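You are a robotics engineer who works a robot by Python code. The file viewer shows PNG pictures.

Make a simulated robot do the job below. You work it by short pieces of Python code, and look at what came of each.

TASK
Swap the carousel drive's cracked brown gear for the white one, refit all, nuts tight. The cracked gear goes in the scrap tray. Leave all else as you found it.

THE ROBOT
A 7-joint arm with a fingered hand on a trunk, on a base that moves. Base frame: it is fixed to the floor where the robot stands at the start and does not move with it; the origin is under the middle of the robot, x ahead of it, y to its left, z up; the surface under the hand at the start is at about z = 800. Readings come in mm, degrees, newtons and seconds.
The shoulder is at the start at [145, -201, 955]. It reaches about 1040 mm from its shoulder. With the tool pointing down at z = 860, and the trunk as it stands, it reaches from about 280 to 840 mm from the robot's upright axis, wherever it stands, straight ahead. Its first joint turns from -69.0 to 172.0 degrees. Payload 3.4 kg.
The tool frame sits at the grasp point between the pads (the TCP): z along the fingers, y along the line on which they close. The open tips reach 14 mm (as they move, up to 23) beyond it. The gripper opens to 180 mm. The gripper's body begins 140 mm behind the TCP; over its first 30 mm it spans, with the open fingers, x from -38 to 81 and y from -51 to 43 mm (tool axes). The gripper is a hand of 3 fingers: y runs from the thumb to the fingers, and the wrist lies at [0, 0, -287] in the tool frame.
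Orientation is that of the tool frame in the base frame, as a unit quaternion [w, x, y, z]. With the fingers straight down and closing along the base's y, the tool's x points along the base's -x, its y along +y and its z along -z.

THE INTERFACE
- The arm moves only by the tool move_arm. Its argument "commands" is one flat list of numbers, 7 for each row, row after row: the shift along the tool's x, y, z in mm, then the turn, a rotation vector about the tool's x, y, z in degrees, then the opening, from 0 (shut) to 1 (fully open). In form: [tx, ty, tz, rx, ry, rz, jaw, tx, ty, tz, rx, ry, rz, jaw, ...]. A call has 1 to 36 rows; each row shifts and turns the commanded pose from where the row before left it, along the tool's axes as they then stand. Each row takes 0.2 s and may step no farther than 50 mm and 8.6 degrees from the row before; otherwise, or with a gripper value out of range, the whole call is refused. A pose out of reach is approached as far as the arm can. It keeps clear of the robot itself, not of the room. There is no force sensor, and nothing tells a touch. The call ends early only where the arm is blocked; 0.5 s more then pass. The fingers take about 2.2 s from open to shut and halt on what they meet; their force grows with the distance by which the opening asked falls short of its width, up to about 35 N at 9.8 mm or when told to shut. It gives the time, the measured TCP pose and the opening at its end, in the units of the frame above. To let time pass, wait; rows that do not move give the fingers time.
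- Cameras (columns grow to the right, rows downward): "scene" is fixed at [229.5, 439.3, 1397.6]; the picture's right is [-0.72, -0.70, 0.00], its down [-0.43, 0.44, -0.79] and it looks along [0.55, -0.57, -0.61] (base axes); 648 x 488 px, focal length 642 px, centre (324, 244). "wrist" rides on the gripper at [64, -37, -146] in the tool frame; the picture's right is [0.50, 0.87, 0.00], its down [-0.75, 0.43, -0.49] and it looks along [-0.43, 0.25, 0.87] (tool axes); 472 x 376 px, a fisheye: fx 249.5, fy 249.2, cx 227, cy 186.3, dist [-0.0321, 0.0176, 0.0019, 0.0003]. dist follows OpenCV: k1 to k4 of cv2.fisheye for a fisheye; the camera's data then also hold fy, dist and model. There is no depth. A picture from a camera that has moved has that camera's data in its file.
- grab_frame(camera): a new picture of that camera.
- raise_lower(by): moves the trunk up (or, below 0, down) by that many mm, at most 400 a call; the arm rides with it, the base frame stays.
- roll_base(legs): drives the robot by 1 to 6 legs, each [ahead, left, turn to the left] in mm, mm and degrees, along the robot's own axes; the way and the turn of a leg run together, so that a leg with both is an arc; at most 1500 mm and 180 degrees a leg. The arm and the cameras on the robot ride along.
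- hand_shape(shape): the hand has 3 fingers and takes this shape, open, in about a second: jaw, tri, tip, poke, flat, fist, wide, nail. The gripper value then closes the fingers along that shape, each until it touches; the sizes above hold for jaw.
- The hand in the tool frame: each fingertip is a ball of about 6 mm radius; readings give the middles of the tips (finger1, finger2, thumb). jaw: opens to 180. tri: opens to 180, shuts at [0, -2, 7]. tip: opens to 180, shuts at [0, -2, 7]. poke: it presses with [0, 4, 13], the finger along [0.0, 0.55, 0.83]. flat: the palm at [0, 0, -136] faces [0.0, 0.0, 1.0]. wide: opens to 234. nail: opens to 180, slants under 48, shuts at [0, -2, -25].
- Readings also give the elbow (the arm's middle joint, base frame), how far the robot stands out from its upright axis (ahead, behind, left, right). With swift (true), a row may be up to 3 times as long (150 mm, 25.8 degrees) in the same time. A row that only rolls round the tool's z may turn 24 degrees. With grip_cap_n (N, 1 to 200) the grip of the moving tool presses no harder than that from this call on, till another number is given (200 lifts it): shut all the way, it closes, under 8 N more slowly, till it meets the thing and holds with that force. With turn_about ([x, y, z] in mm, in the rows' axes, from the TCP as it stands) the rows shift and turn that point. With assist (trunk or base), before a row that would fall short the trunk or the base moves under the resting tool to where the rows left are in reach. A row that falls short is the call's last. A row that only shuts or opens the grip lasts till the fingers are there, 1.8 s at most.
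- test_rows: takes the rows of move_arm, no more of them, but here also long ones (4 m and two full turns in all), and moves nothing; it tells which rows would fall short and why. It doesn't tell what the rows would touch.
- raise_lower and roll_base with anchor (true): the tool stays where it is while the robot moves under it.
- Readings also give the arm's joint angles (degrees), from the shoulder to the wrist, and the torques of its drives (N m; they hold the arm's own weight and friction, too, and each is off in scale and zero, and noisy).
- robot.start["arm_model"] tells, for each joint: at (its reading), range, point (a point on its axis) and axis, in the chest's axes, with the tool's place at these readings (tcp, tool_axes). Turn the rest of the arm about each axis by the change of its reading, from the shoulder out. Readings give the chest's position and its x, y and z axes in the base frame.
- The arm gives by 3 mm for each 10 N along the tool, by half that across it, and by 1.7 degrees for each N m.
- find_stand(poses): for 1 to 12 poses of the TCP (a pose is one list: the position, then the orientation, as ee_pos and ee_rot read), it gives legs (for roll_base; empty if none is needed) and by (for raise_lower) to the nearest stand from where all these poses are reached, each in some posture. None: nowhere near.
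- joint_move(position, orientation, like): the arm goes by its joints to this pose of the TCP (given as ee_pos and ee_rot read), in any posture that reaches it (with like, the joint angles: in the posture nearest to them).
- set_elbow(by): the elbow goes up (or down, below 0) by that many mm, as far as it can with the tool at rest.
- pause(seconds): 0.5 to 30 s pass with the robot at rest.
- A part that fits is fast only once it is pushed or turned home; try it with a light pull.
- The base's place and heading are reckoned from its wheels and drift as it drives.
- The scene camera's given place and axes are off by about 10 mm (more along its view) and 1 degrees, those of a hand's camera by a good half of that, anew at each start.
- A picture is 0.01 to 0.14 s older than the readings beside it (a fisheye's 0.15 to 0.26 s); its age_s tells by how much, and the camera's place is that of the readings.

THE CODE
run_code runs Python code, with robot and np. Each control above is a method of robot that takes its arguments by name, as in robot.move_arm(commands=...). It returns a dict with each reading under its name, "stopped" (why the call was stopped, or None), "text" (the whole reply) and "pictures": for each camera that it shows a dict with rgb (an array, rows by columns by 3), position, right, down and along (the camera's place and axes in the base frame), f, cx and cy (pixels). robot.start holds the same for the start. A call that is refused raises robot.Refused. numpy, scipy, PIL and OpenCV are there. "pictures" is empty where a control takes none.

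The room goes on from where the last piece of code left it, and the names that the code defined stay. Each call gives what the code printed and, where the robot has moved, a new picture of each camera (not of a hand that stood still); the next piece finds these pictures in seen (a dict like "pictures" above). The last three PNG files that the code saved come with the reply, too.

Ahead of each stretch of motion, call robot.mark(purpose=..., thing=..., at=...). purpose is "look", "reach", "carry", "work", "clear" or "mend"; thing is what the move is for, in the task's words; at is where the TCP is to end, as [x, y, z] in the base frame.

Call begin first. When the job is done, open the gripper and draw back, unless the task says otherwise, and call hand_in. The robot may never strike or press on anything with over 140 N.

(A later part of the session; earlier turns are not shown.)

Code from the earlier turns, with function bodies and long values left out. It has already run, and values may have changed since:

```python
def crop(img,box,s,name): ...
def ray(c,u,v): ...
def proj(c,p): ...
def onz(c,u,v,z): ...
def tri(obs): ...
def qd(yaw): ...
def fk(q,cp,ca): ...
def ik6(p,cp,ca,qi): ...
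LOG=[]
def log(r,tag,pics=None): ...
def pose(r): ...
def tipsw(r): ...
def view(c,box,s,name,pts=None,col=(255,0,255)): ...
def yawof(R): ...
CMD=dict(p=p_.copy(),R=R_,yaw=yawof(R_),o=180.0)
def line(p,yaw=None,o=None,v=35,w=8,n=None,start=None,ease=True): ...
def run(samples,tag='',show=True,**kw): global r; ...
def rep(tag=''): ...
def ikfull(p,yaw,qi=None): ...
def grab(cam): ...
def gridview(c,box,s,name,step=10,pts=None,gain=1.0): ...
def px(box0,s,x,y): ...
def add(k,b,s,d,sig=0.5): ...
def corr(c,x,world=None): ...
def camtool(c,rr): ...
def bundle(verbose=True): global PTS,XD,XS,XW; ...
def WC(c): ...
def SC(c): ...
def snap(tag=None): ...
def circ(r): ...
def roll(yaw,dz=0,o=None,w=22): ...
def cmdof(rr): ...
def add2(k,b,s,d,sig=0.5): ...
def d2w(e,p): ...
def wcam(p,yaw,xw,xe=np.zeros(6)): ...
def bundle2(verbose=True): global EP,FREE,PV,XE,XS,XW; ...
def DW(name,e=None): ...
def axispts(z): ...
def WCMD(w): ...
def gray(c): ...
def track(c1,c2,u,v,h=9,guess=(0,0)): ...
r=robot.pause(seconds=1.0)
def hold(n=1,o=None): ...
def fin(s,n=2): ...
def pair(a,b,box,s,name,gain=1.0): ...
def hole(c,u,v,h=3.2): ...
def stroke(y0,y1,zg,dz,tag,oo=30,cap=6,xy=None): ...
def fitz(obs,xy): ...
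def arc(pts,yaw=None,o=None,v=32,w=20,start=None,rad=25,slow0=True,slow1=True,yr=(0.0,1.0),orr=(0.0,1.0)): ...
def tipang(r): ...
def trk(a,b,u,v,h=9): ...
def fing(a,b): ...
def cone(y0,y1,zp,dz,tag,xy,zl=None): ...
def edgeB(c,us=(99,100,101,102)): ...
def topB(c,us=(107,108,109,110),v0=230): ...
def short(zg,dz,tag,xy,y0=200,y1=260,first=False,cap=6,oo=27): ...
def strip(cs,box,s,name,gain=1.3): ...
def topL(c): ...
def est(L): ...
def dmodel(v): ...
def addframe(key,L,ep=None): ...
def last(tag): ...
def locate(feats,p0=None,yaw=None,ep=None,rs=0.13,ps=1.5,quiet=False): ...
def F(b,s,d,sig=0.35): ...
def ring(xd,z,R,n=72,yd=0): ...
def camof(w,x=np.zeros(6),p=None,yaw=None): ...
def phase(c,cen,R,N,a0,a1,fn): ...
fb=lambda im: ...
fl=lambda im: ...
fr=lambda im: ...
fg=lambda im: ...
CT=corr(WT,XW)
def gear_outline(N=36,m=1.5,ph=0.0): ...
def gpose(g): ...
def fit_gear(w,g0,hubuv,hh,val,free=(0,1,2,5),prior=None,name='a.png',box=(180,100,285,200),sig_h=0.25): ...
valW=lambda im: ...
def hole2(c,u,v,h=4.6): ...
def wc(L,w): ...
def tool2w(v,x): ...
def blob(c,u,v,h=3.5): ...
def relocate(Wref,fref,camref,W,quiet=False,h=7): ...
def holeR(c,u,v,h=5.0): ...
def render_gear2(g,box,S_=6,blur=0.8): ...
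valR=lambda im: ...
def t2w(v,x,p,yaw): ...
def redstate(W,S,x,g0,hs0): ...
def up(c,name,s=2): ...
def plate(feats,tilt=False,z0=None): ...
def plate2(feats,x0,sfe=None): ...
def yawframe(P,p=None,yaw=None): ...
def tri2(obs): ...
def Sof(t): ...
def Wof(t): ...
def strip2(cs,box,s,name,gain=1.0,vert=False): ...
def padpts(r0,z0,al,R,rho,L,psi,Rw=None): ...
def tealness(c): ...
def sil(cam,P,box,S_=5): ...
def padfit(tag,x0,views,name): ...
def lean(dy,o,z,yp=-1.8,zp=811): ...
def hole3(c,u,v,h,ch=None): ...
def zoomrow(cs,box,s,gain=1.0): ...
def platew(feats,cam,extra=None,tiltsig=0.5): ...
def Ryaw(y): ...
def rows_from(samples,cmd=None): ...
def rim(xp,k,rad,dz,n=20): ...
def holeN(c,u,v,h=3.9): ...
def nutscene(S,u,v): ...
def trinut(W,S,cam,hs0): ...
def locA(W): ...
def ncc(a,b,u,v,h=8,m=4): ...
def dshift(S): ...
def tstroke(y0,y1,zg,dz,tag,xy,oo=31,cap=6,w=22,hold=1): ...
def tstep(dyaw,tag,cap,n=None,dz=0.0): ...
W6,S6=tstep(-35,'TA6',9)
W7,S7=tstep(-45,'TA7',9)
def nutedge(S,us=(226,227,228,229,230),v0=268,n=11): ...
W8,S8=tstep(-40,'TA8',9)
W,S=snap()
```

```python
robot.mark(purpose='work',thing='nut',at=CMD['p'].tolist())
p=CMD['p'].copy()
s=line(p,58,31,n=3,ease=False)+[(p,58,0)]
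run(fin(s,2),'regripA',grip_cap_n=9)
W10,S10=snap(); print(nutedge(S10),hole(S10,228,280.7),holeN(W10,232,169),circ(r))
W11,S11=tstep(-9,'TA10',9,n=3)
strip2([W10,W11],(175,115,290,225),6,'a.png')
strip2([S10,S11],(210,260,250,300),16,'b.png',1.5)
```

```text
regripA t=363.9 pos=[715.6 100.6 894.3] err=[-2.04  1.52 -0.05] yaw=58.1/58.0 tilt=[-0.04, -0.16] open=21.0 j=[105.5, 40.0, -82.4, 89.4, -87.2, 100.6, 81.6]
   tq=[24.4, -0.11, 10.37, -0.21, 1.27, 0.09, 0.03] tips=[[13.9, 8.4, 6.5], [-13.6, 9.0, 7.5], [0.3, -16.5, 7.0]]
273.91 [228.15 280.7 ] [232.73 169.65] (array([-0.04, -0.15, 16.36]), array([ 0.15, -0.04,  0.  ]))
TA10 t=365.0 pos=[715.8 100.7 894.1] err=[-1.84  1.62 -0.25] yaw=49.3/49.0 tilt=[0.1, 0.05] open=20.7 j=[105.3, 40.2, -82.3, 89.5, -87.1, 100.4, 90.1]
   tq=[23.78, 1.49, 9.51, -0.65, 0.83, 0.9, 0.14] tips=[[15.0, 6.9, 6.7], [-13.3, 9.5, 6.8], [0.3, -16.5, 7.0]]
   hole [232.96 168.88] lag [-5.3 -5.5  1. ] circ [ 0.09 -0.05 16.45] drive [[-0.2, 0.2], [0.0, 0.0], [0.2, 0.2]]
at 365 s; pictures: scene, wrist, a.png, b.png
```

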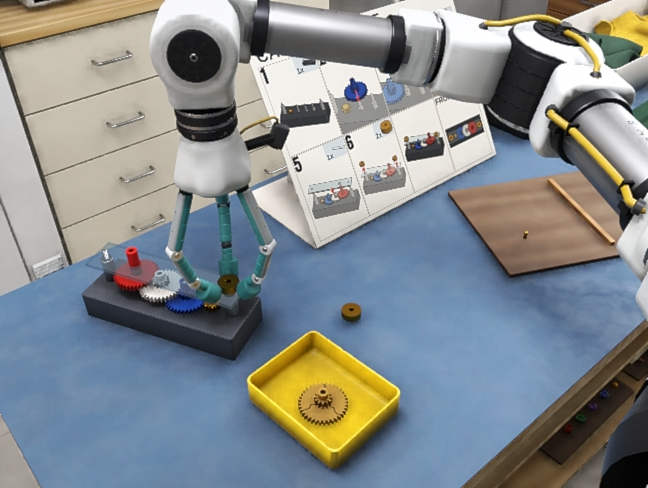

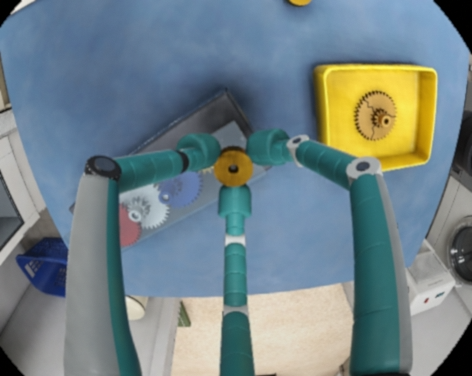

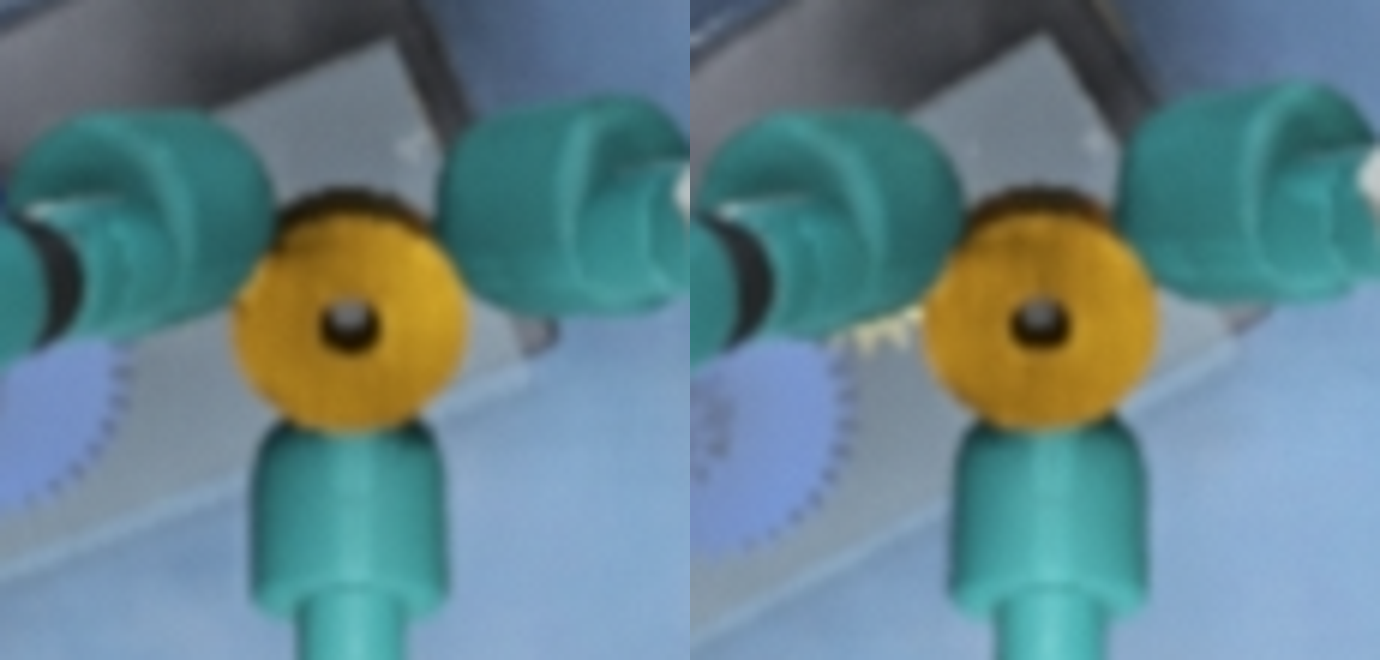

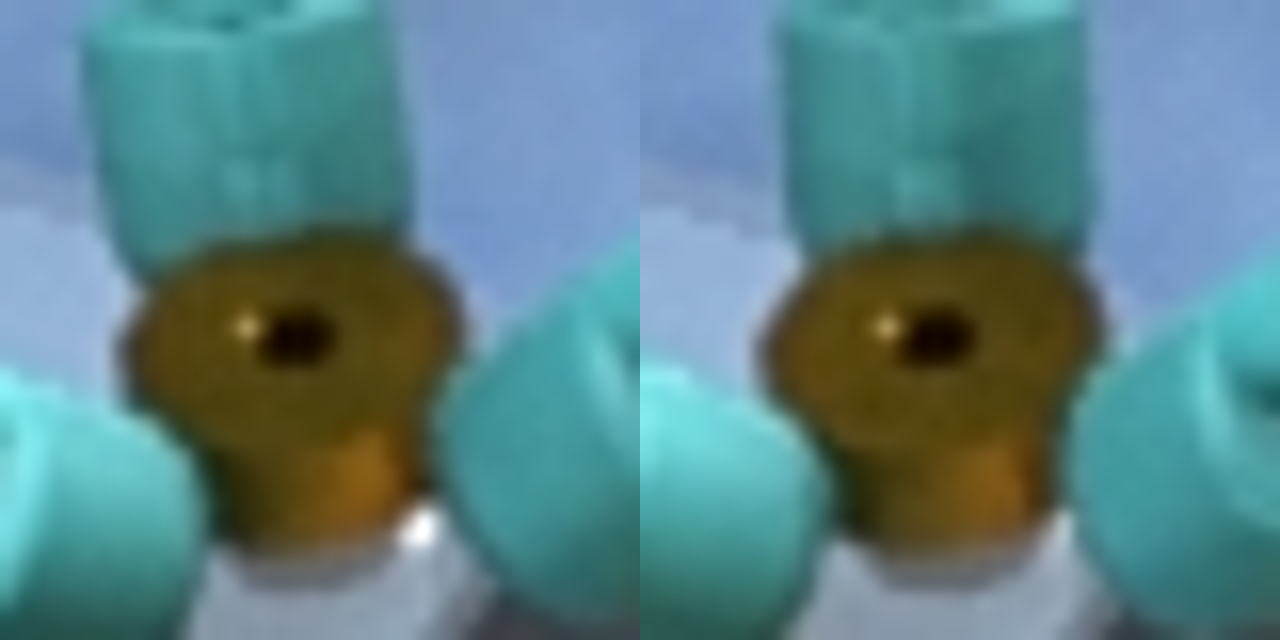

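```python
import inspect
print(CMD)
W,S=snap()
```

```text
{'p': array([717.64,  99.08, 894.35]), 'R': Rotation.from_matrix(array([[-0.66, -0.75,  0.  ],
                            [-0.75,  0.66,  0.  ],
                            [-0.  , -0.  , -1.  ]])), 'yaw': 49.0, 'o': 0.0}
at 365 s; pictures: none, as the robot has not moved
```

```python
up(W,'w.png',2); up(S,'s.png',2)
for i,L in enumerate(LOG):
    c=L.get('cmd')
    if c is not None:
        print(i,L['tag'],round(L['r']['t'],1),np.round(c['p'],1),c['yaw'],c['o'],'W' in L, np.round(L['r']['joints'][-1],0) if 'joints' in L['r'] else '')
print(r['text'])
```

```text
1 aboveA 7.9 [709.  82. 945.] -30.0 50.0 False 
2 atA 9.3 [711.   81.7 899. ] -30.0 38.0 True 
3 gripA 11.0 [710.   78.7 898. ] -30 0 True 
4 gripA2 13.5 [712.3  79.  894.5] -30 0 True 
5 turnA 14.9 [712.3  79.  894.5] 10 0 True 
6 turnA 18.2 [712.3  79.  896.5] 296.0 0.0 True 
7 mendA 23.1 [716.6  99.7 896.3] -28.0 36.0 True 
8 pause 24.1 [716.6  99.7 896.3] -28.0 36.0 True 
9 gripA 25.4 [716.6  99.2 895.8] -28 0 True 
10 turnA 27.2 [716.6  99.2 896.5] 72.0 0.0 True 
11 turnA 30.2 [716.6  99.2 896.5] 298.0 0.0 True 
12 A2 38.3 [716.6  99.2 897.2] 300.0 0.0 True 
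13 A3 46.6 [716.6  99.2 898. ] 300.0 0.0 True 
14 A4 54.9 [716.6  99.2 899.5] 300.0 0.0 True 
15 A5 63.4 [716.6  99.2 900.3] 300.0 0.0 True 
16 parkA 68.0 [700.  -20.  824.3] 150.0 0.0 True 
17 setA 68.8 [700.  -20.  818.6] 150.0 0.0 True 
18 relA 70.3 [700.  -20.  817.8] 150 32 True 
19 aboveB 76.0 [885.1 166.9 912. ] -38.0 33.0 True 
20 gripB 78.5 [882.8 167.  894. ] -38 0 True 
21 B0 80.1 [883.3 167.4 894.2] 22.0 0.0 True 
22 Bcone0 83.7 [883.5 167.4 909. ] -48.0 7.0 True 
23 Bcone1 84.5 [883.  167.2 905. ] -48.0 7.0 True 
24 B1 88.7 [883.  167.  905.1] 280.0 7.0 True 
25 B2 95.9 [883.  167.  905.8] 280.0 7.0 True 
26 B3 102.9 [883.  167.  906.7] 280.0 7.0 True 
27 Blook 106.8 [883.3 167.2 914. ] -38 32 True 
28 B4 112.5 [883.2 166.4 902.7] 280.0 7.0 True 
29 gripB2 116.4 [883.3 166.8 894. ] 200 0 True 
30 B5 119.2 [883.1 165.8 914. ] 259.0 27.0 False 
31 B6 126.2 [883.1 165.8 903.6] 280.0 7.0 True 
32 B7 133.4 [883.1 165.8 904.5] 280.0 7.0 True 
33 B8 140.1 [883.1 165.8 905.2] 200.0 7.0 False 
34 gripB3 143.3 [883.1 165.8 896.6] 200 0 True 
35 Bs1 145.0 [883.5 165.6 896.8] 260.0 0.0 True 
36 Bs2 148.5 [883.5 165.6 898.2] 260.0 0.0 True 
37 Bs3 152.2 [883.5 165.6 898.4] 260.0 0.0 True 
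38 Bs4 155.4 [883.5 165.6 898.5] 260.0 0.0 True 
39 Bs5 159.1 [883.3 165.3 898.2] 260.0 0.0 True 
40 parkB 164.2 [632.  -28.  818.5] 150.0 0.0 True 
41 setB 165.1 [632. -28. 812.] 150.0 0.0 True 
42 relB 166.9 [632.6 -27.2 813.5] 150.0 32 True 
43 aboveC 171.2 [796.1 144.5 922. ] 21.79999999999995 90.0 True 
44 gripC 174.1 [795.8 144.2 882.6] 21.999999999999954 0 True 
45 liftC 175.3 [795.8 144.2 890.6] 21.999999999999954 0.0 True 
46 liftC2 177.4 [795.8 144.2 924.6] 21.999999999999954 0.0 True 
47 aboveR 183.5 [ 435.  -442.8  850. ] 58.199999999999974 0.0 True 
48 nearR 184.8 [ 436.6 -432.8  831. ] 58.199999999999974 0.0 True 
49 setR 186.3 [ 436.6 -432.8  820.5] 58.199999999999974 0.0 True 
50 relC 188.0 [ 436.6 -432.8  821.5] 58.199999999999974 86 True 
51 aboveRed 194.5 [843.2 150.5 922. ] 51.9999999999999 24.0 True 
52 gripRed 197.0 [842.7 149.3 891.5] 51.9999999999999 0 True 
53 liftRed 199.2 [842.7 149.3 927.5] 51.9999999999999 0.0 True 
54 parkRed 203.3 [560.1 -50.  836. ] 51.9999999999999 0.0 True 
55 setRed 204.6 [560.1 -50.  830.7] 51.9999999999999 0.0 True 
56 relRed 206.0 [560.1 -50.  831.5] 51.9999999999999 22 True 
57 aboveBr 210.1 [809.8 136.9 897. ] -33.0000000000001 16.0 True 
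58 gripBr 212.4 [809.1 136.6 875.6] -33.0000000000001 0 True 
59 liftBr 213.4 [809.1 136.6 885.6] -33.0000000000001 0.0 True 
60 liftBr2 215.7 [809.7 136.6 907.6] -33.0000000000001 0.0 True 
61 tray 219.7 [558.  101.9 833. ] -5.000000000000098 0.0 True 
62 relBr 221.4 [558.  101.9 831. ] -5.000000000000098 20 False 
63 aboveW 224.9 [ 483.7 -149.6  846. ] -9.831024883055761e-14 15.0 True 
64 atW 226.4 [ 485.2 -149.2  827. ] 4.899999999999902 12.0 True 
65 gripW 227.4 [ 485.2 -149.2  827. ] 4.899999999999902 0 True 
66 liftW 228.7 [ 485.2 -149.2  841. ] 4.899999999999902 0.0 True 
67 aboveAxW 235.5 [811.1 136.4 904. ] -31.700000000000095 0.0 True 
68 tipW 236.6 [811.7 136.9 899.3] -31.100000000000097 0.0 True 
69 inW 237.9 [811.6 136.4 892.5] -31.100000000000097 0.0 True 
70 inW2 239.2 [810.6 135.9 883.5] -29.900000000000095 0.0 True 
71 seatW 240.7 [810.3 135.7 874.3] -29.900000000000095 0.0 True 
72 relW 242.0 [810.  136.  878.8] -29.900000000000095 15 True 
73 upW 243.3 [809.  135.5 912. ] -28.000000000000096 24.0 True 
74 atRed 247.2 [560.1 -50.  832. ] 51.99999999999991 24.0 True 
75 gripRed2 248.6 [561.3 -51.2 831.4] 51.99999999999991 0 True 
76 aboveAxR 254.2 [843.  149.4 910. ] 56.99999999999987 0.0 True 
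77 inR 255.7 [842.4 149.9 898.8] 56.99999999999987 0.0 True 
78 seatR 257.2 [842.1 149.9 887.3] 56.99999999999987 0.0 True 
79 relR2 259.2 [842.1 149.9 905.3] 56.99999999999987 23.0 False 
80 aboveC2 265.3 [ 437.2 -432.8  846. ] 58.19999999999989 86.0 True 
81 gripC2 267.9 [ 436.5 -434.4  822.2] 58.9999999999999 0 True 
82 liftC3 270.0 [ 436.5 -434.4  844.2] 58.9999999999999 0.0 True 
83 standC 272.1 [ 466.8 -446.1  835. ] 61.599999999999895 0.0 True 
84 layC 275.8 [ 435.6 -431.9  821.5] 58.1999999999999 79 True 
85 gripC3 277.8 [ 439.8 -433.7  822.2] 58.1999999999999 60 True 
86 layC2 280.3 [ 429.6 -427.4  823.5] 58.1999999999999 90 True 
87 gripC4 282.8 [ 438.7 -432.2  825.7] 58.0 56 True 
88 liftC4 284.3 [ 438.7 -432.2  832.7] 58.0 56.0 True 
89 aboveD 291.8 [796.3 141.8 917. ] 22.06462169324756 56.0 True 
90 overStuds 293.7 [796.7 141.1 901. ] 21.51462169324756 56.0 True 
91 levelC 295.2 [796.1 141.7 908.8] 22.637587851788414 56 True 
92 nudgeC 296.3 [795.2 141.9 908.5] 22.737587851788415 56 True 
93 onHub 297.5 [795.5 141.6 905.9] 22.737587851788415 56 True 
94 overStuds2 299.0 [795.5 141.6 897.9] 22.737587851788415 56.0 True 
95 onStuds 300.7 [795.6 141.6 890.9] 22.437587851788415 56.0 True 
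96 seatC 302.1 [795.6 141.6 882.5] 22.437587851788415 56.0 False 
97 relC2 303.9 [795.6 141.6 882.5] 22.437587851788415 84 True 
98 atNutA 308.8 [700.3 -19.7 816.3] 150.0 35.0 True 
99 gripNA 310.1 [700.5 -19.6 815.6] 150 0 True 
100 liftNA 311.6 [700.5 -19.6 829.6] 150.0 0.0 True 
101 aboveSA 316.1 [717.   98.7 908. ] 296.0 0.0 True 
102 tipSA 317.2 [718.5  99.7 905.7] 296.0 0.0 True 
103 onSA 318.7 [718.5  99.5 899. ] 296.0 0.0 True 
104 TA1 322.6 [718.2  99.  896.2] -28.0 0.0 True 
105 TA2 330.5 [718.2  99.  896.3] -28.0 0.0 True 
106 TA3 339.2 [718.2  99.  895.4] -28.0 0.0 True 
107 TA4 347.4 [718.2  99.  894.9] -28.0 0.0 True 
108 TA5 354.1 [717.6  99.1 894.4] 130.0 0.0 True 
109 TA6 355.4 [717.6  99.1 894.4] 95.0 0.0 True 
110 TA7 357.1 [717.6  99.1 894.4] 50.0 0.0 True 
111 TA8 358.5 [717.6  99.1 894.4] 10.0 0.0 True 
112 TA9 360.0 [717.6  99.1 894.4] -4.0 0.0 True 
113 openA 361.6 [717.6  99.1 894.4] -4.0 34 True 
114 regripA 363.9 [717.6  99.1 894.4] 58 0 True 
115 TA10 365.0 [717.6  99.1 894.4] 49.0 0.0 True 
t: 365.0
ee_pos: [715.8, 100.7, 894.1]
ee_rot: [0.001, -0.417, 0.909, 0.0]
opening: 20.7
shape: jaw
fingertips: [[15.0, 6.9, 6.7], [-13.3, 9.5, 6.8], [0.3, -16.5, 7.0]]
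joint angles: [105.3, 40.2, -82.3, 89.5, -87.1, 100.4, 90.1]
joint torques: [23.78, 1.49, 9.51, -0.65, 0.83, 0.9, 0.14]
elbow: [510.5, -184.4, 1118.0]
joints allow a turn about the tool's z of: [80.0, -260.0]
trunk travel left (down, up): [-200.0, 343.0]
robot x, y, heading: [119.7, 244.7, -0.2]
stands out: [698.0, 273.0, 263.0, 506.0]
chest position: [184.1, 239.0, 1093.9]
chest axes: [[0.9806, -0.0042, -0.1959], [0.005, 1.0, 0.0036], [0.1959, -0.0045, 0.9806]]
at 365 s; pictures: w.png, s.png
```

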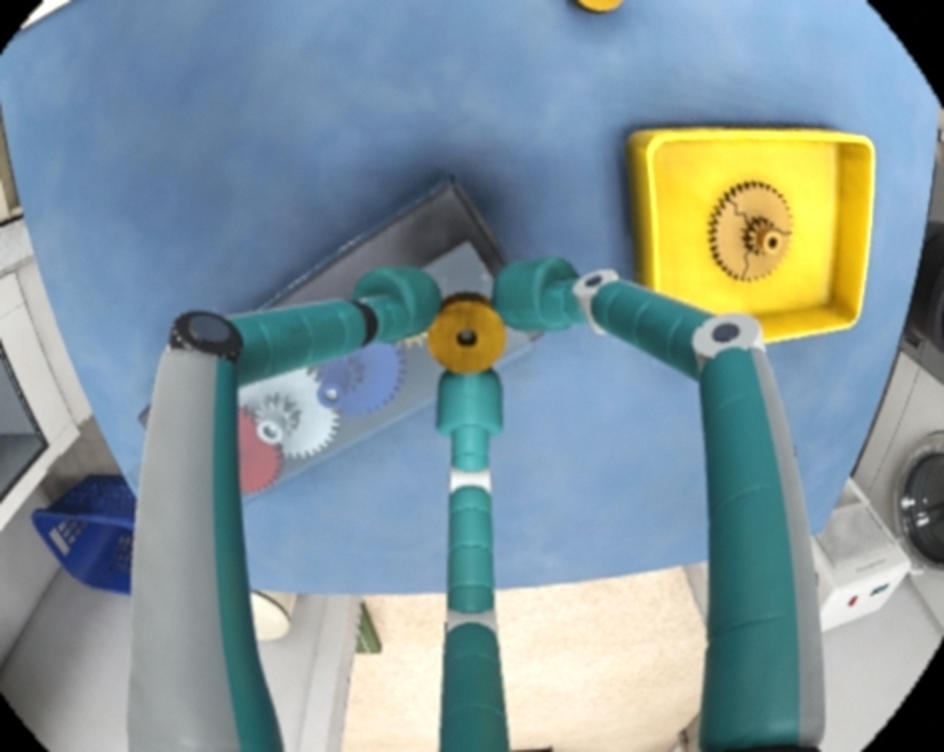

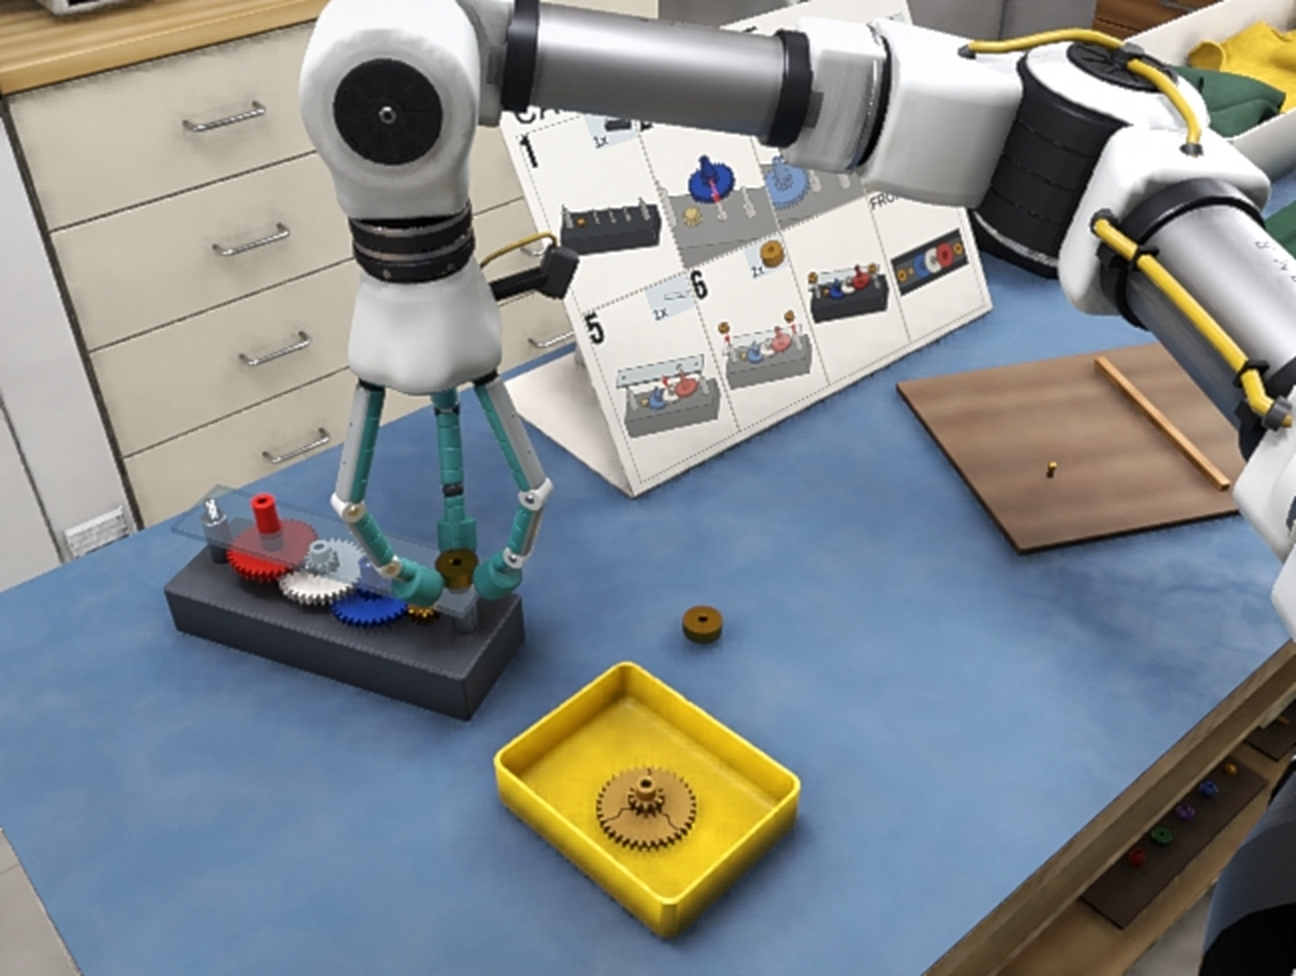

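```python
for i in list(range(3,16))+list(range(20,40))+list(range(103,116)):
    L=LOG[i]; rr=L['r']; tp=np.array(rr['fingertips']); az=(np.degrees(np.arctan2(tp[:,1],tp[:,0]))-[30,150,-90]+180)%360-180
    print(i,L['tag'],L['cmd']['yaw'],'tq7',rr['joint torques'][-1],'lag',az.round(1),'open',rr['opening'],'z',rr['ee_pos'][2], 'cmdz',round(L['cmd']['p'][2],1))
```

```text
3 gripA -30 tq7 0.02 lag [-2.6 -0.1 -0.8] open 21.2 z 898.0 cmdz 898.0
4 gripA2 -30 tq7 0.04 lag [ 0.4 -3.3  1.9] open 21.2 z 893.8 cmdz 894.5
5 turnA 10 tq7 -0.05 lag [-8.5 -5.3 -1.3] open 22.2 z 892.1 cmdz 894.5
6 turnA 296.0 tq7 0.03 lag [ 142.8  127.9 -179.2] open 0.0 z 895.8 cmdz 896.5
7 mendA -28.0 tq7 0.0 lag [-1.3 -0.7  0.4] open 34.1 z 897.5 cmdz 896.3
8 pause -28.0 tq7 0.0 lag [-1.3 -0.7  0.4] open 34.1 z 897.4 cmdz 896.3
9 gripA -28 tq7 0.03 lag [ 2.4 -3.  -0.4] open 19.3 z 896.6 cmdz 895.8
10 turnA 72.0 tq7 -0.04 lag [ 2.4 -3.4 -0.4] open 21.5 z 895.7 cmdz 896.5
11 turnA 298.0 tq7 -0.07 lag [ 2.9  0.6 -0.4] open 21.6 z 895.8 cmdz 896.5
12 A2 300.0 tq7 -0.06 lag [-0.1  0.6 -0.4] open 22.6 z 898.1 cmdz 897.2
13 A3 300.0 tq7 -0.07 lag [ 4.7 -1.1 -0.4] open 22.0 z 897.6 cmdz 898.0
14 A4 300.0 tq7 -0.06 lag [ 5.7  1.1 -0.4] open 18.9 z 897.9 cmdz 899.5
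15 A5 300.0 tq7 -0.05 lag [ 3.6 -0.3  0. ] open 20.2 z 900.8 cmdz 900.3
20 gripB -38 tq7 0.01 lag [-0.9 -0.7  0.8] open 22.3 z 894.5 cmdz 894.0
21 B0 22.0 tq7 -0.06 lag [-4.7 -3.5  0.8] open 22.0 z 893.9 cmdz 894.2
22 Bcone0 -48.0 tq7 -0.04 lag [ 2.7 -2.  -0.5] open 6.5 z 909.2 cmdz 909.0
23 Bcone1 -48.0 tq7 0.01 lag [-2.2 -2.   0.7] open 7.4 z 908.0 cmdz 905.0
24 B1 280.0 tq7 -0.06 lag [-2.4  5.5 -1.5] open 7.3 z 907.8 cmdz 905.1
25 B2 280.0 tq7 0.03 lag [ 1.9  0.8 -1.5] open 8.1 z 907.9 cmdz 905.8
26 B3 280.0 tq7 -0.03 lag [-2.4  0.8 -1.5] open 8.6 z 907.9 cmdz 906.7
27 Blook -38 tq7 -0.05 lag [ 0.3 -0.7  0. ] open 32.9 z 915.0 cmdz 914.0
28 B4 280.0 tq7 -0.06 lag [-10.1   4.   -0.5] open 8.7 z 907.8 cmdz 902.7
29 gripB2 200 tq7 0.02 lag [1.1 5.4 2. ] open 20.6 z 895.2 cmdz 894.0
30 B5 259.0 tq7 -0.03 lag [ 1.5 -0.5 -0.6] open 26.5 z 914.5 cmdz 914.0
31 B6 280.0 tq7 -0.04 lag [-1.3 -5.3 -0.6] open 7.6 z 908.7 cmdz 903.6
32 B7 280.0 tq7 -0.06 lag [-4.   1.6 -0.6] open 7.3 z 909.6 cmdz 904.5
33 B8 200.0 tq7 -0.02 lag [ 0.3  3.2 -0.6] open 9.1 z 910.0 cmdz 905.2
34 gripB3 200 tq7 -0.02 lag [ 2.6 -1.2  0.7] open 20.5 z 897.8 cmdz 896.6
35 Bs1 260.0 tq7 -0.06 lag [-3.9  2.8  0.7] open 21.7 z 898.2 cmdz 896.8
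36 Bs2 260.0 tq7 -0.05 lag [ 1.8  5.2 -1.3] open 21.0 z 898.3 cmdz 898.2
37 Bs3 260.0 tq7 -0.06 lag [-1.5  1.2 -1.3] open 22.0 z 900.1 cmdz 898.4
38 Bs4 260.0 tq7 -0.06 lag [3.3 1.2 1.1] open 21.6 z 899.8 cmdz 898.5
39 Bs5 260.0 tq7 -0.04 lag [-1.5 -2.2  1.1] open 21.2 z 901.2 cmdz 898.2
103 onSA 296.0 tq7 0.0 lag [-1.7 -2.2 -0.3] open 26.2 z 898.7 cmdz 899.0
104 TA1 -28.0 tq7 -0.02 lag [ 2.1 -2.2 -0.3] open 27.5 z 896.9 cmdz 896.2
105 TA2 -28.0 tq7 0.05 lag [ 2.4 -0.2 -0.7] open 21.2 z 895.4 cmdz 896.3
106 TA3 -28.0 tq7 0.05 lag [ 1.1 -1.7 -0.7] open 19.9 z 895.4 cmdz 895.4
107 TA4 -28.0 tq7 0.06 lag [ 2.4 -1.9  2. ] open 20.8 z 896.4 cmdz 894.9
108 TA5 130.0 tq7 0.08 lag [-1.7 -4.  -2.1] open 22.0 z 894.1 cmdz 894.4
109 TA6 95.0 tq7 0.05 lag [-1.7 -1.2 -2.1] open 22.3 z 893.9 cmdz 894.4
110 TA7 50.0 tq7 0.02 lag [-1.7  0.5 -2.7] open 22.1 z 894.7 cmdz 894.4
111 TA8 10.0 tq7 0.22 lag [ -6.9 -12.2  -0.8] open 22.2 z 894.7 cmdz 894.4
112 TA9 -4.0 tq7 0.06 lag [ 1.  85.1 -1.4] open 18.6 z 893.0 cmdz 894.4
113 openA -4.0 tq7 -0.05 lag [ 1.6 -0.2  0.8] open 33.6 z 894.5 cmdz 894.4
114 regripA 58 tq7 0.03 lag [ 1.1 -3.5  1. ] open 21.0 z 894.3 cmdz 894.4
115 TA10 49.0 tq7 0.14 lag [-5.3 -5.5  1. ] open 20.7 z 894.1 cmdz 894.4
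at 365 s; pictures: none, as the robot has not moved
```

```python
S97=Sof('relC2') if 'S' in LOG[97] else LOG[97]['pics']['scene']
c=SC(S)
print(proj(c,np.array([700.5,-19.6,810.6])),proj(c,np.array([633.2,-26.4,810.6])))
strip2([S97,S],(270,280,380,335),8,'a.png',1.3,True)
```

```text
[310.11 288.78] [350.34 310.  ]
at 365 s; pictures: a.png
```

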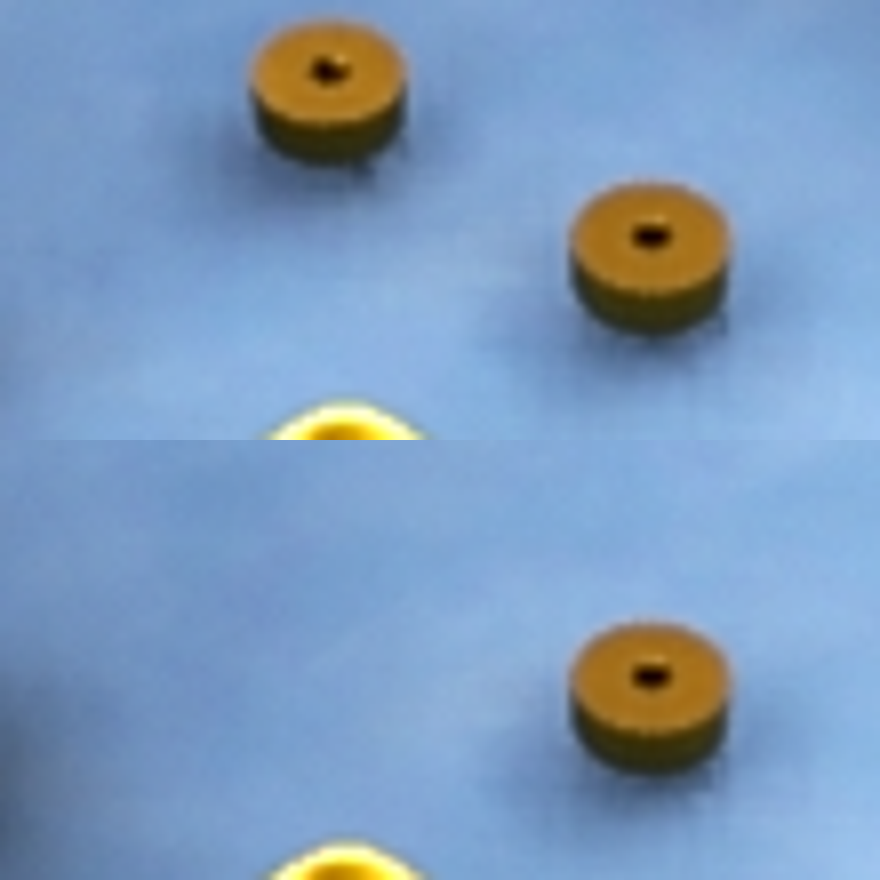

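```python
ha=hole(S97,310.7,288.5); hb=hole(S97,350.9,309.1); hb2=hole(S,350.9,309.1)
print(ha,hb,hb2)
pa=onz(c,*ha,810.6); pb=onz(c,*hb2,810.6); print(pa,pb, 'B cmd',np.array([700.5,-19.6,810.6])+pb-pa)
Wn=Wof('atNutA'); print(holeN(Wn,232,169), holeN(Wof('gripNA'),232,169), holeN(Wof('liftNA'),232,169))
for t in ['parkB','setB','relB','Bs5']:
    print(t, holeN(Wof(t),232,169))
strip2([Wof('atNutA'),Wof('gripNA'),Wof('relB')],(182,120,282,220),5,'a.png',1.2,False)
```

```text
[310.51 288.53] [350.94 309.1 ] [350.94 309.12]
[700.48 -20.34 810.6 ] [633.74 -28.16 810.6 ] B cmd [633.77 -27.42 810.6 ]
[231.97 168.04] [231.91 167.99] [231.87 167.97]
parkB [234.13 168.89]
setB [234.12 168.89]
relB [233.74 168.43]
Bs5 [233.73 168.19]
at 365 s; pictures: a.png
```

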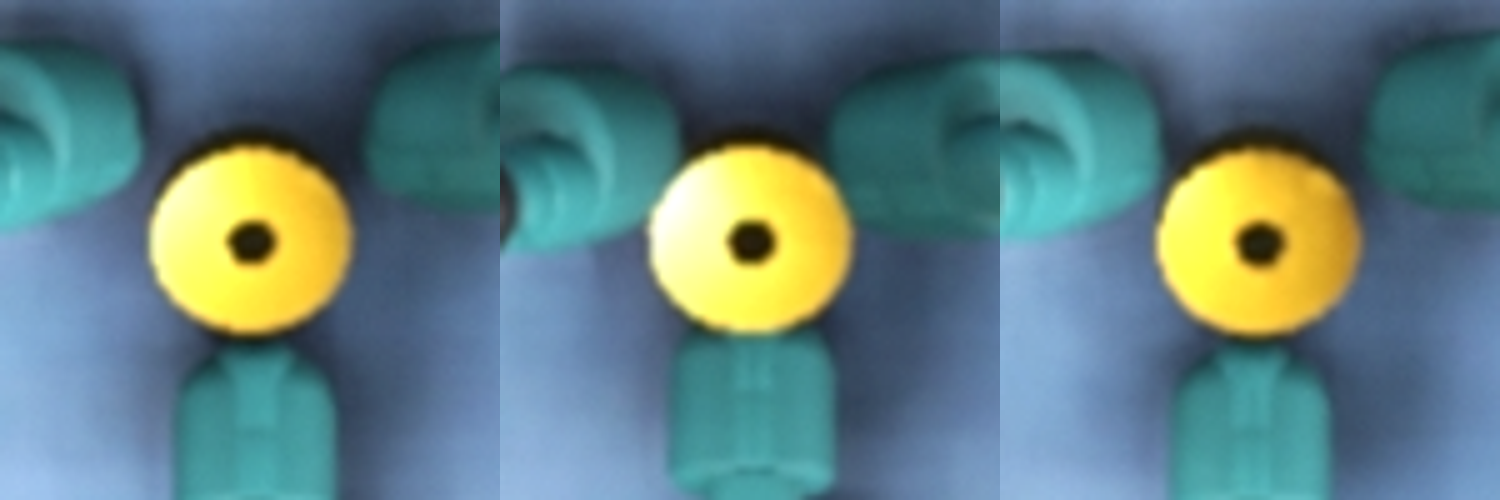

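```python
robot.mark(purpose='clear',thing='near nut',at=[717.6,99.1,918])
p=CMD['p'].copy()
run([(p,CMD['yaw'],34)],'relNA',grip_cap_n=6)
robot.mark(purpose='reach',thing='far nut',at=[633.6,-27.1,816.3])
s=arc([[717.6,99.1,926],[633.6,-27.1,900],[633.6,-27.1,816.3]],150,35,v=34,w=8.3,rad=22,yr=(0.2,0.85))
rows,_=rows_from(s); print(len(rows),np.abs(np.array(rows)).max(0))
run(fin(s,2),'atNutB')
W,S=snap(); print(holeN(W,232,169), onz(CT,*holeN(W,232,169),5.3), dshift(S), hole(S,228,280.7))
```

```text
relNA t=366.5 pos=[716.3  99.6 893.9] err=[-1.34  0.52 -0.45] yaw=49.2/49.0 tilt=[0.0, 0.0] open=33.6 j=[105.3, 40.2, -82.3, 89.5, -87.1, 100.5, 90.3]
   tq=[24.58, -0.78, 9.92, -0.79, 0.87, 0.05, -0.01] tips=[[19.4, 10.6, 6.7], [-20.9, 11.8, 6.8], [-1.0, -22.9, 7.3]]
19 [17.9  13.4  17.3   0.    0.    8.2   0.19]
atNutB t=370.8 pos=[631.4 -27.5 815.8] err=[-2.21 -0.45 -0.54] yaw=149.6/150.0 tilt=[-0.09, -0.33] open=34.2 j=[96.5, 63.4, -82.0, 107.6, -91.1, 94.8, -16.2]
   tq=[17.89, 1.8, 9.7, -0.25, 0.79, -0.06, -0.03] tips=[[21.0, 12.0, 7.4], [-20.9, 11.8, 6.8], [-1.0, -22.9, 7.3]]
[233.3  166.64] [1.4  0.36 5.3 ] [[0.0, 0.0], [0.0, 0.0], [0.0, 0.2]] [228.   280.67]
at 371 s; pictures: scene, wrist
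```

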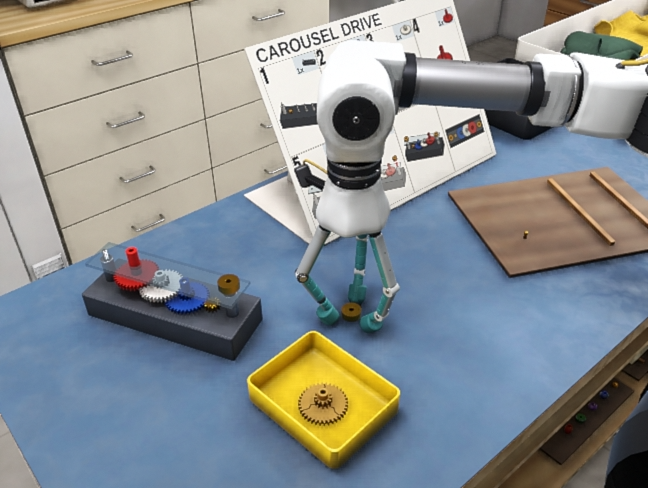

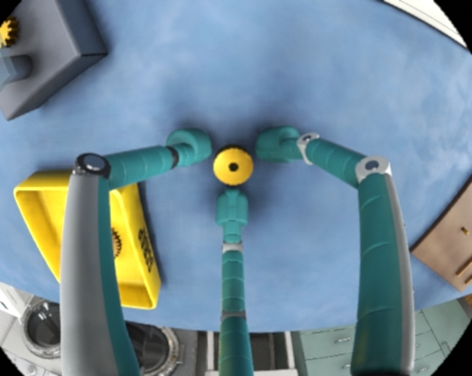

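```python
o=onz(CT,*holeN(W,232,169),5.3); oa=onz(CT,231.97,168.04,5.3); print(o,oa)
d=CMD['R'].apply([o[0],o[1],0]); print(d)
q=CMD['p']+d*0.9; q[2]=815.7
robot.mark(purpose='reach',thing='far nut',at=[float(x) for x in q])
run(fin([(q,150,35),(q,150,0)],2),'gripNB',grip_cap_n=6)
W,S=snap(); print(holeN(W,232,169), onz(CT,*holeN(W,232,169),5.3),circ(r))
strip2([Wof('gripNA'),W],(182,120,282,220),5,'a.png',1.2,False)
```

```text
[1.4  0.36 5.3 ] [0.07 0.12 5.3 ]
[ 1.04 -1.01  0.  ]
gripNB t=372.3 pos=[633.7 -28.3 815.4] err=[-0.89 -0.34 -0.34] yaw=149.6/150.0 tilt=[-0.09, -0.33] open=20.3 j=[96.4, 63.4, -82.0, 107.3, -91.2, 94.7, -16.4]
   tq=[18.68, 1.56, 10.0, -0.2, 0.98, 0.11, 0.01] tips=[[14.7, 9.7, 7.2], [-14.8, 8.0, 6.3], [0.4, -15.1, 7.3]]
[235.36 169.14] [0.51 2.49 5.3 ] (array([ 0.38,  1.44, 16.54]), array([-0.39, -1.43,  0.  ]))
at 372 s; pictures: scene, wrist, a.png
```

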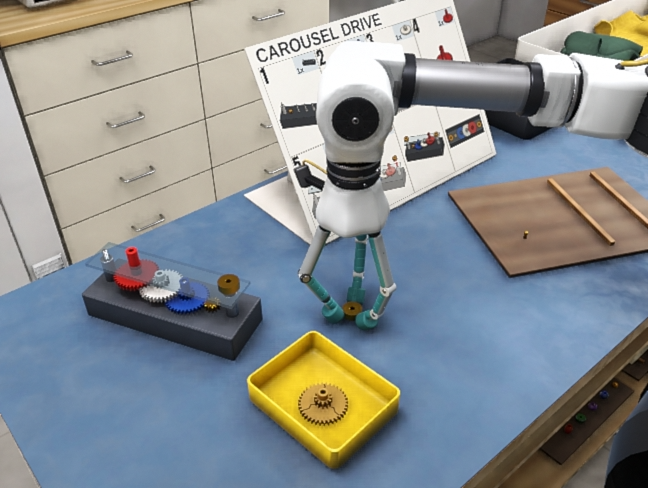

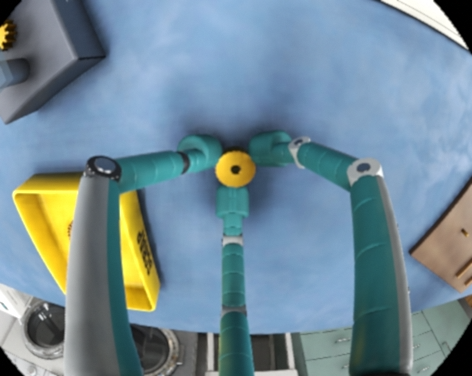

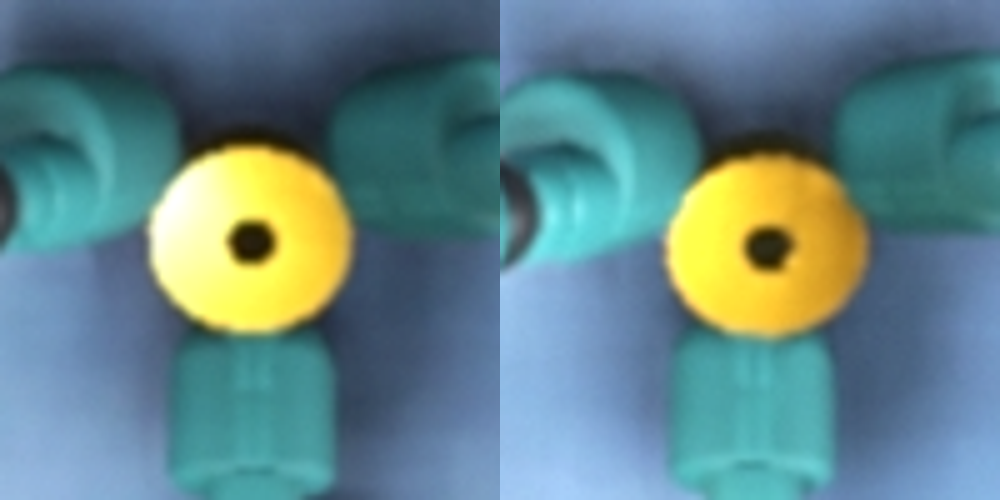

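```python
print(hole(S,350.9,309.1), hole(Sof('atNutB'),350.9,309.1))
strip2([Sof('atNutB'),S],(320,285,385,335),10,'a.png',1.4,False)
strip2([Wof('atNutB'),W,Wof('gripNA')],(202,140,266,200),8,'b.png',1.3,False)
```

```text
[352.01 307.86] [350.91 309.09]
at 372 s; pictures: a.png, b.png
```

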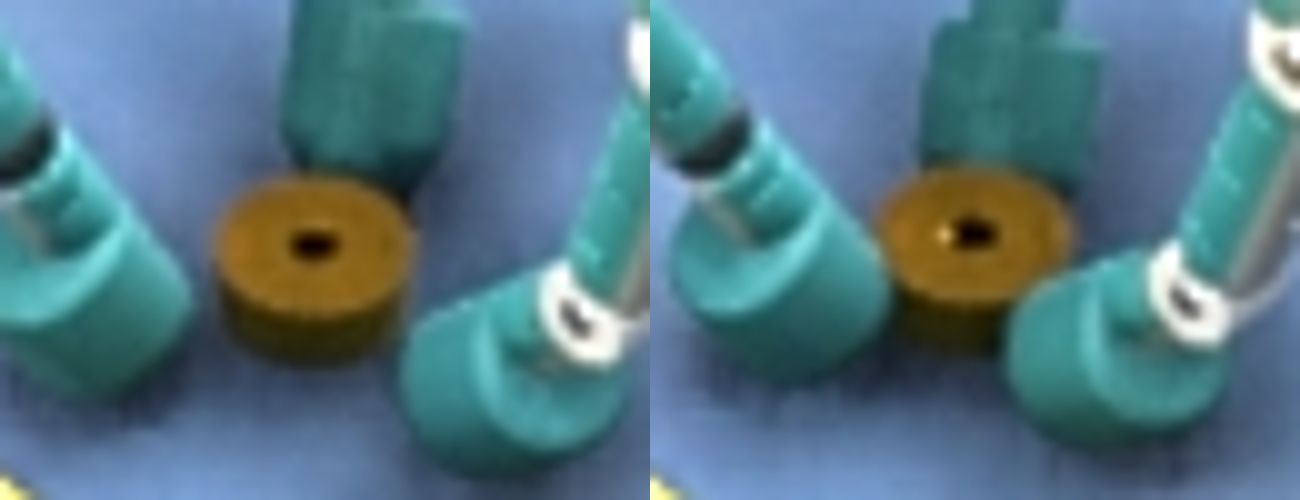

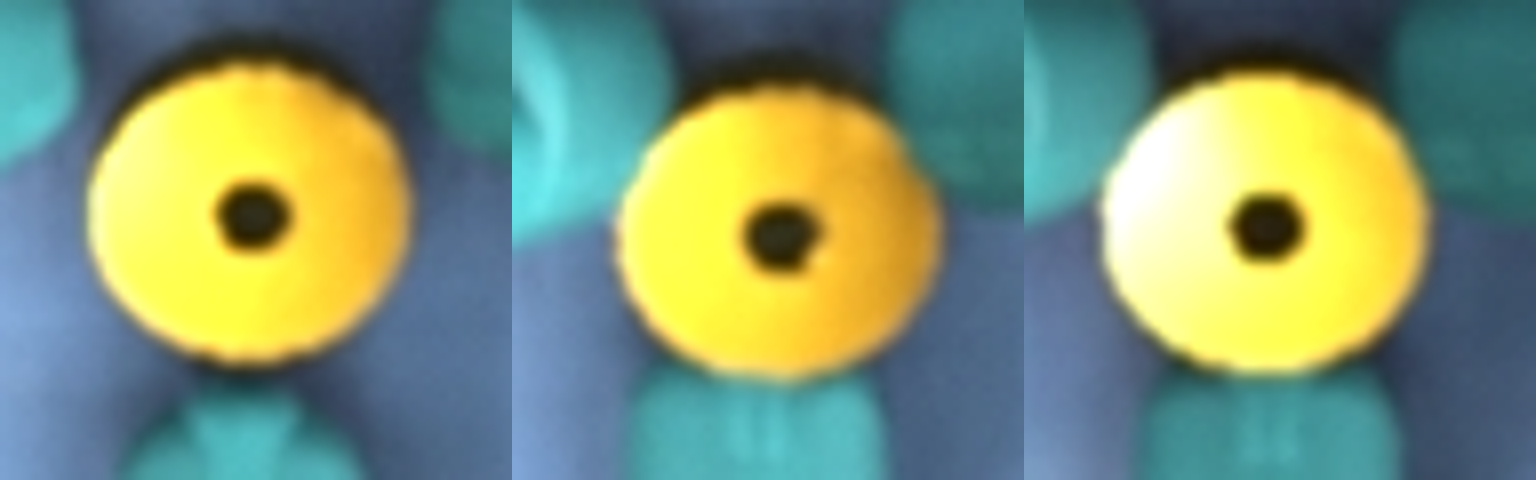

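```python
robot.mark(purpose='carry',thing='far nut',at=[884.5,167,915])
p=CMD['p'].copy()
o=onz(CT,*holeN(W,232,169),5.3); off=Ryaw(258).apply([o[0],o[1],0]); print('off',off)
tg=np.array([884.6,166.9,912])-off
s=line(p+[0,0,14],n=2,ease=False)
s2=arc([[p[0]+4,p[1]+3,905],[800,105,936],[tg[0],tg[1],936],tg],258,0,v=34,w=8.3,rad=30,start=s[-1],yr=(0.05,0.8))
rows,_=rows_from(s+s2); print(len(rows),np.abs(np.array(rows)).max(0))
print(np.array([np.r_[x[0],x[1]] for x in s2]).round(0))
print(robot.test_rows(commands=[float(x) for row in rows for x in row])['text'])
```

```text
off [ 2.54 -0.02  0.  ]
21 [30.7 14.1 21.2  0.   0.   7.6  0. ]
[[635. -28. 833. 150.]
 [635. -27. 842. 158.]
 [636. -27. 856. 166.]
 [637. -26. 875. 173.]
 [642. -22. 896. 181.]
 [659.  -8. 909. 188.]
 [681.   9. 913. 196.]
 [704.  28. 918. 203.]
 [728.  47. 922. 211.]
 [752.  66. 927. 219.]
 [776.  86. 931. 226.]
 [799. 104. 935. 234.]
 [821. 121. 936. 241.]
 [842. 137. 936. 249.]
 [860. 150. 936. 256.]
 [875. 162. 934. 258.]
 [882. 167. 924. 258.]
 [882. 167. 915. 258.]
 [882. 167. 912. 258.]]
every row is in reach
fingertips at the last pose, as now bent (base frame): [[893.0, 180.0, 905.0], [886.0, 151.0, 905.0], [866.0, 171.0, 905.0]]
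at 372 s; pictures: scene, wrist
```

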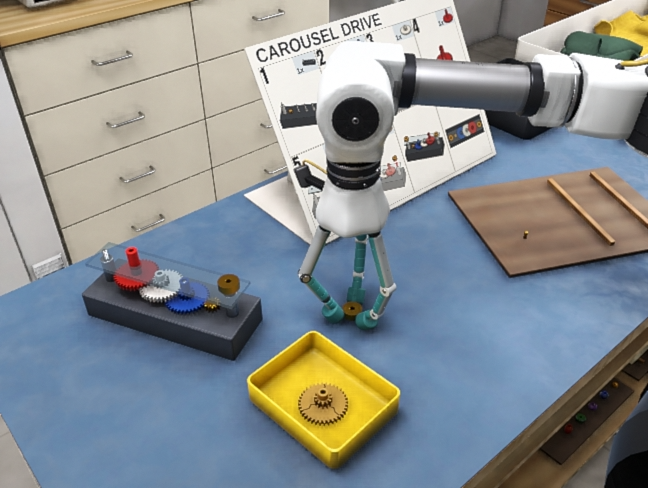

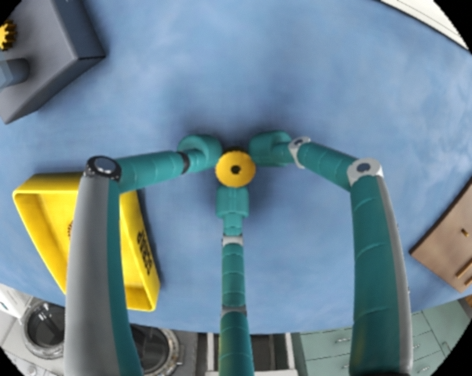

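```python
robot.mark(purpose='carry',thing='far nut',at=[float(x) for x in tg])
run(fin(s+s2,2),'aboveSB',grip_cap_n=6)
W,S=snap(); print(holeN(W,232,169), onz(CT,*holeN(W,232,169),5.3),circ(r),dshift(S),est(last('aboveSB')))
up(W,'w.png',2)
strip2([S,Sof('Bs5'),Sof('atNutB')],(70,205,160,285),6,'a.png',1.3,False)
```

```text
aboveSB t=377.0 pos=[883.4 168.5 913.1] err=[1.36 1.54 1.09] yaw=-102.1/258.0 tilt=[0.09, 0.07] open=20.3 j=[107.3, 12.5, -81.8, 38.6, -93.8, 100.6, -141.9]
   tq=[30.62, 0.88, 6.99, 0.28, 0.97, -0.06, 0.04] tips=[[14.7, 9.7, 7.2], [-14.8, 9.0, 7.7], [0.4, -15.1, 7.3]]
[235.67 169.07] [0.66 2.64 5.3 ] (array([ 0.13,  1.58, 16.68]), array([ 1.57, -0.2 ,  0.  ])) [[0.0, 0.0], [-0.2, -0.2], [0.0, 0.2]] [[883.4  168.5  913.1 ]
 [882.41 168.82 911.1 ]]
at 377 s; pictures: scene, wrist, w.png, a.png
```

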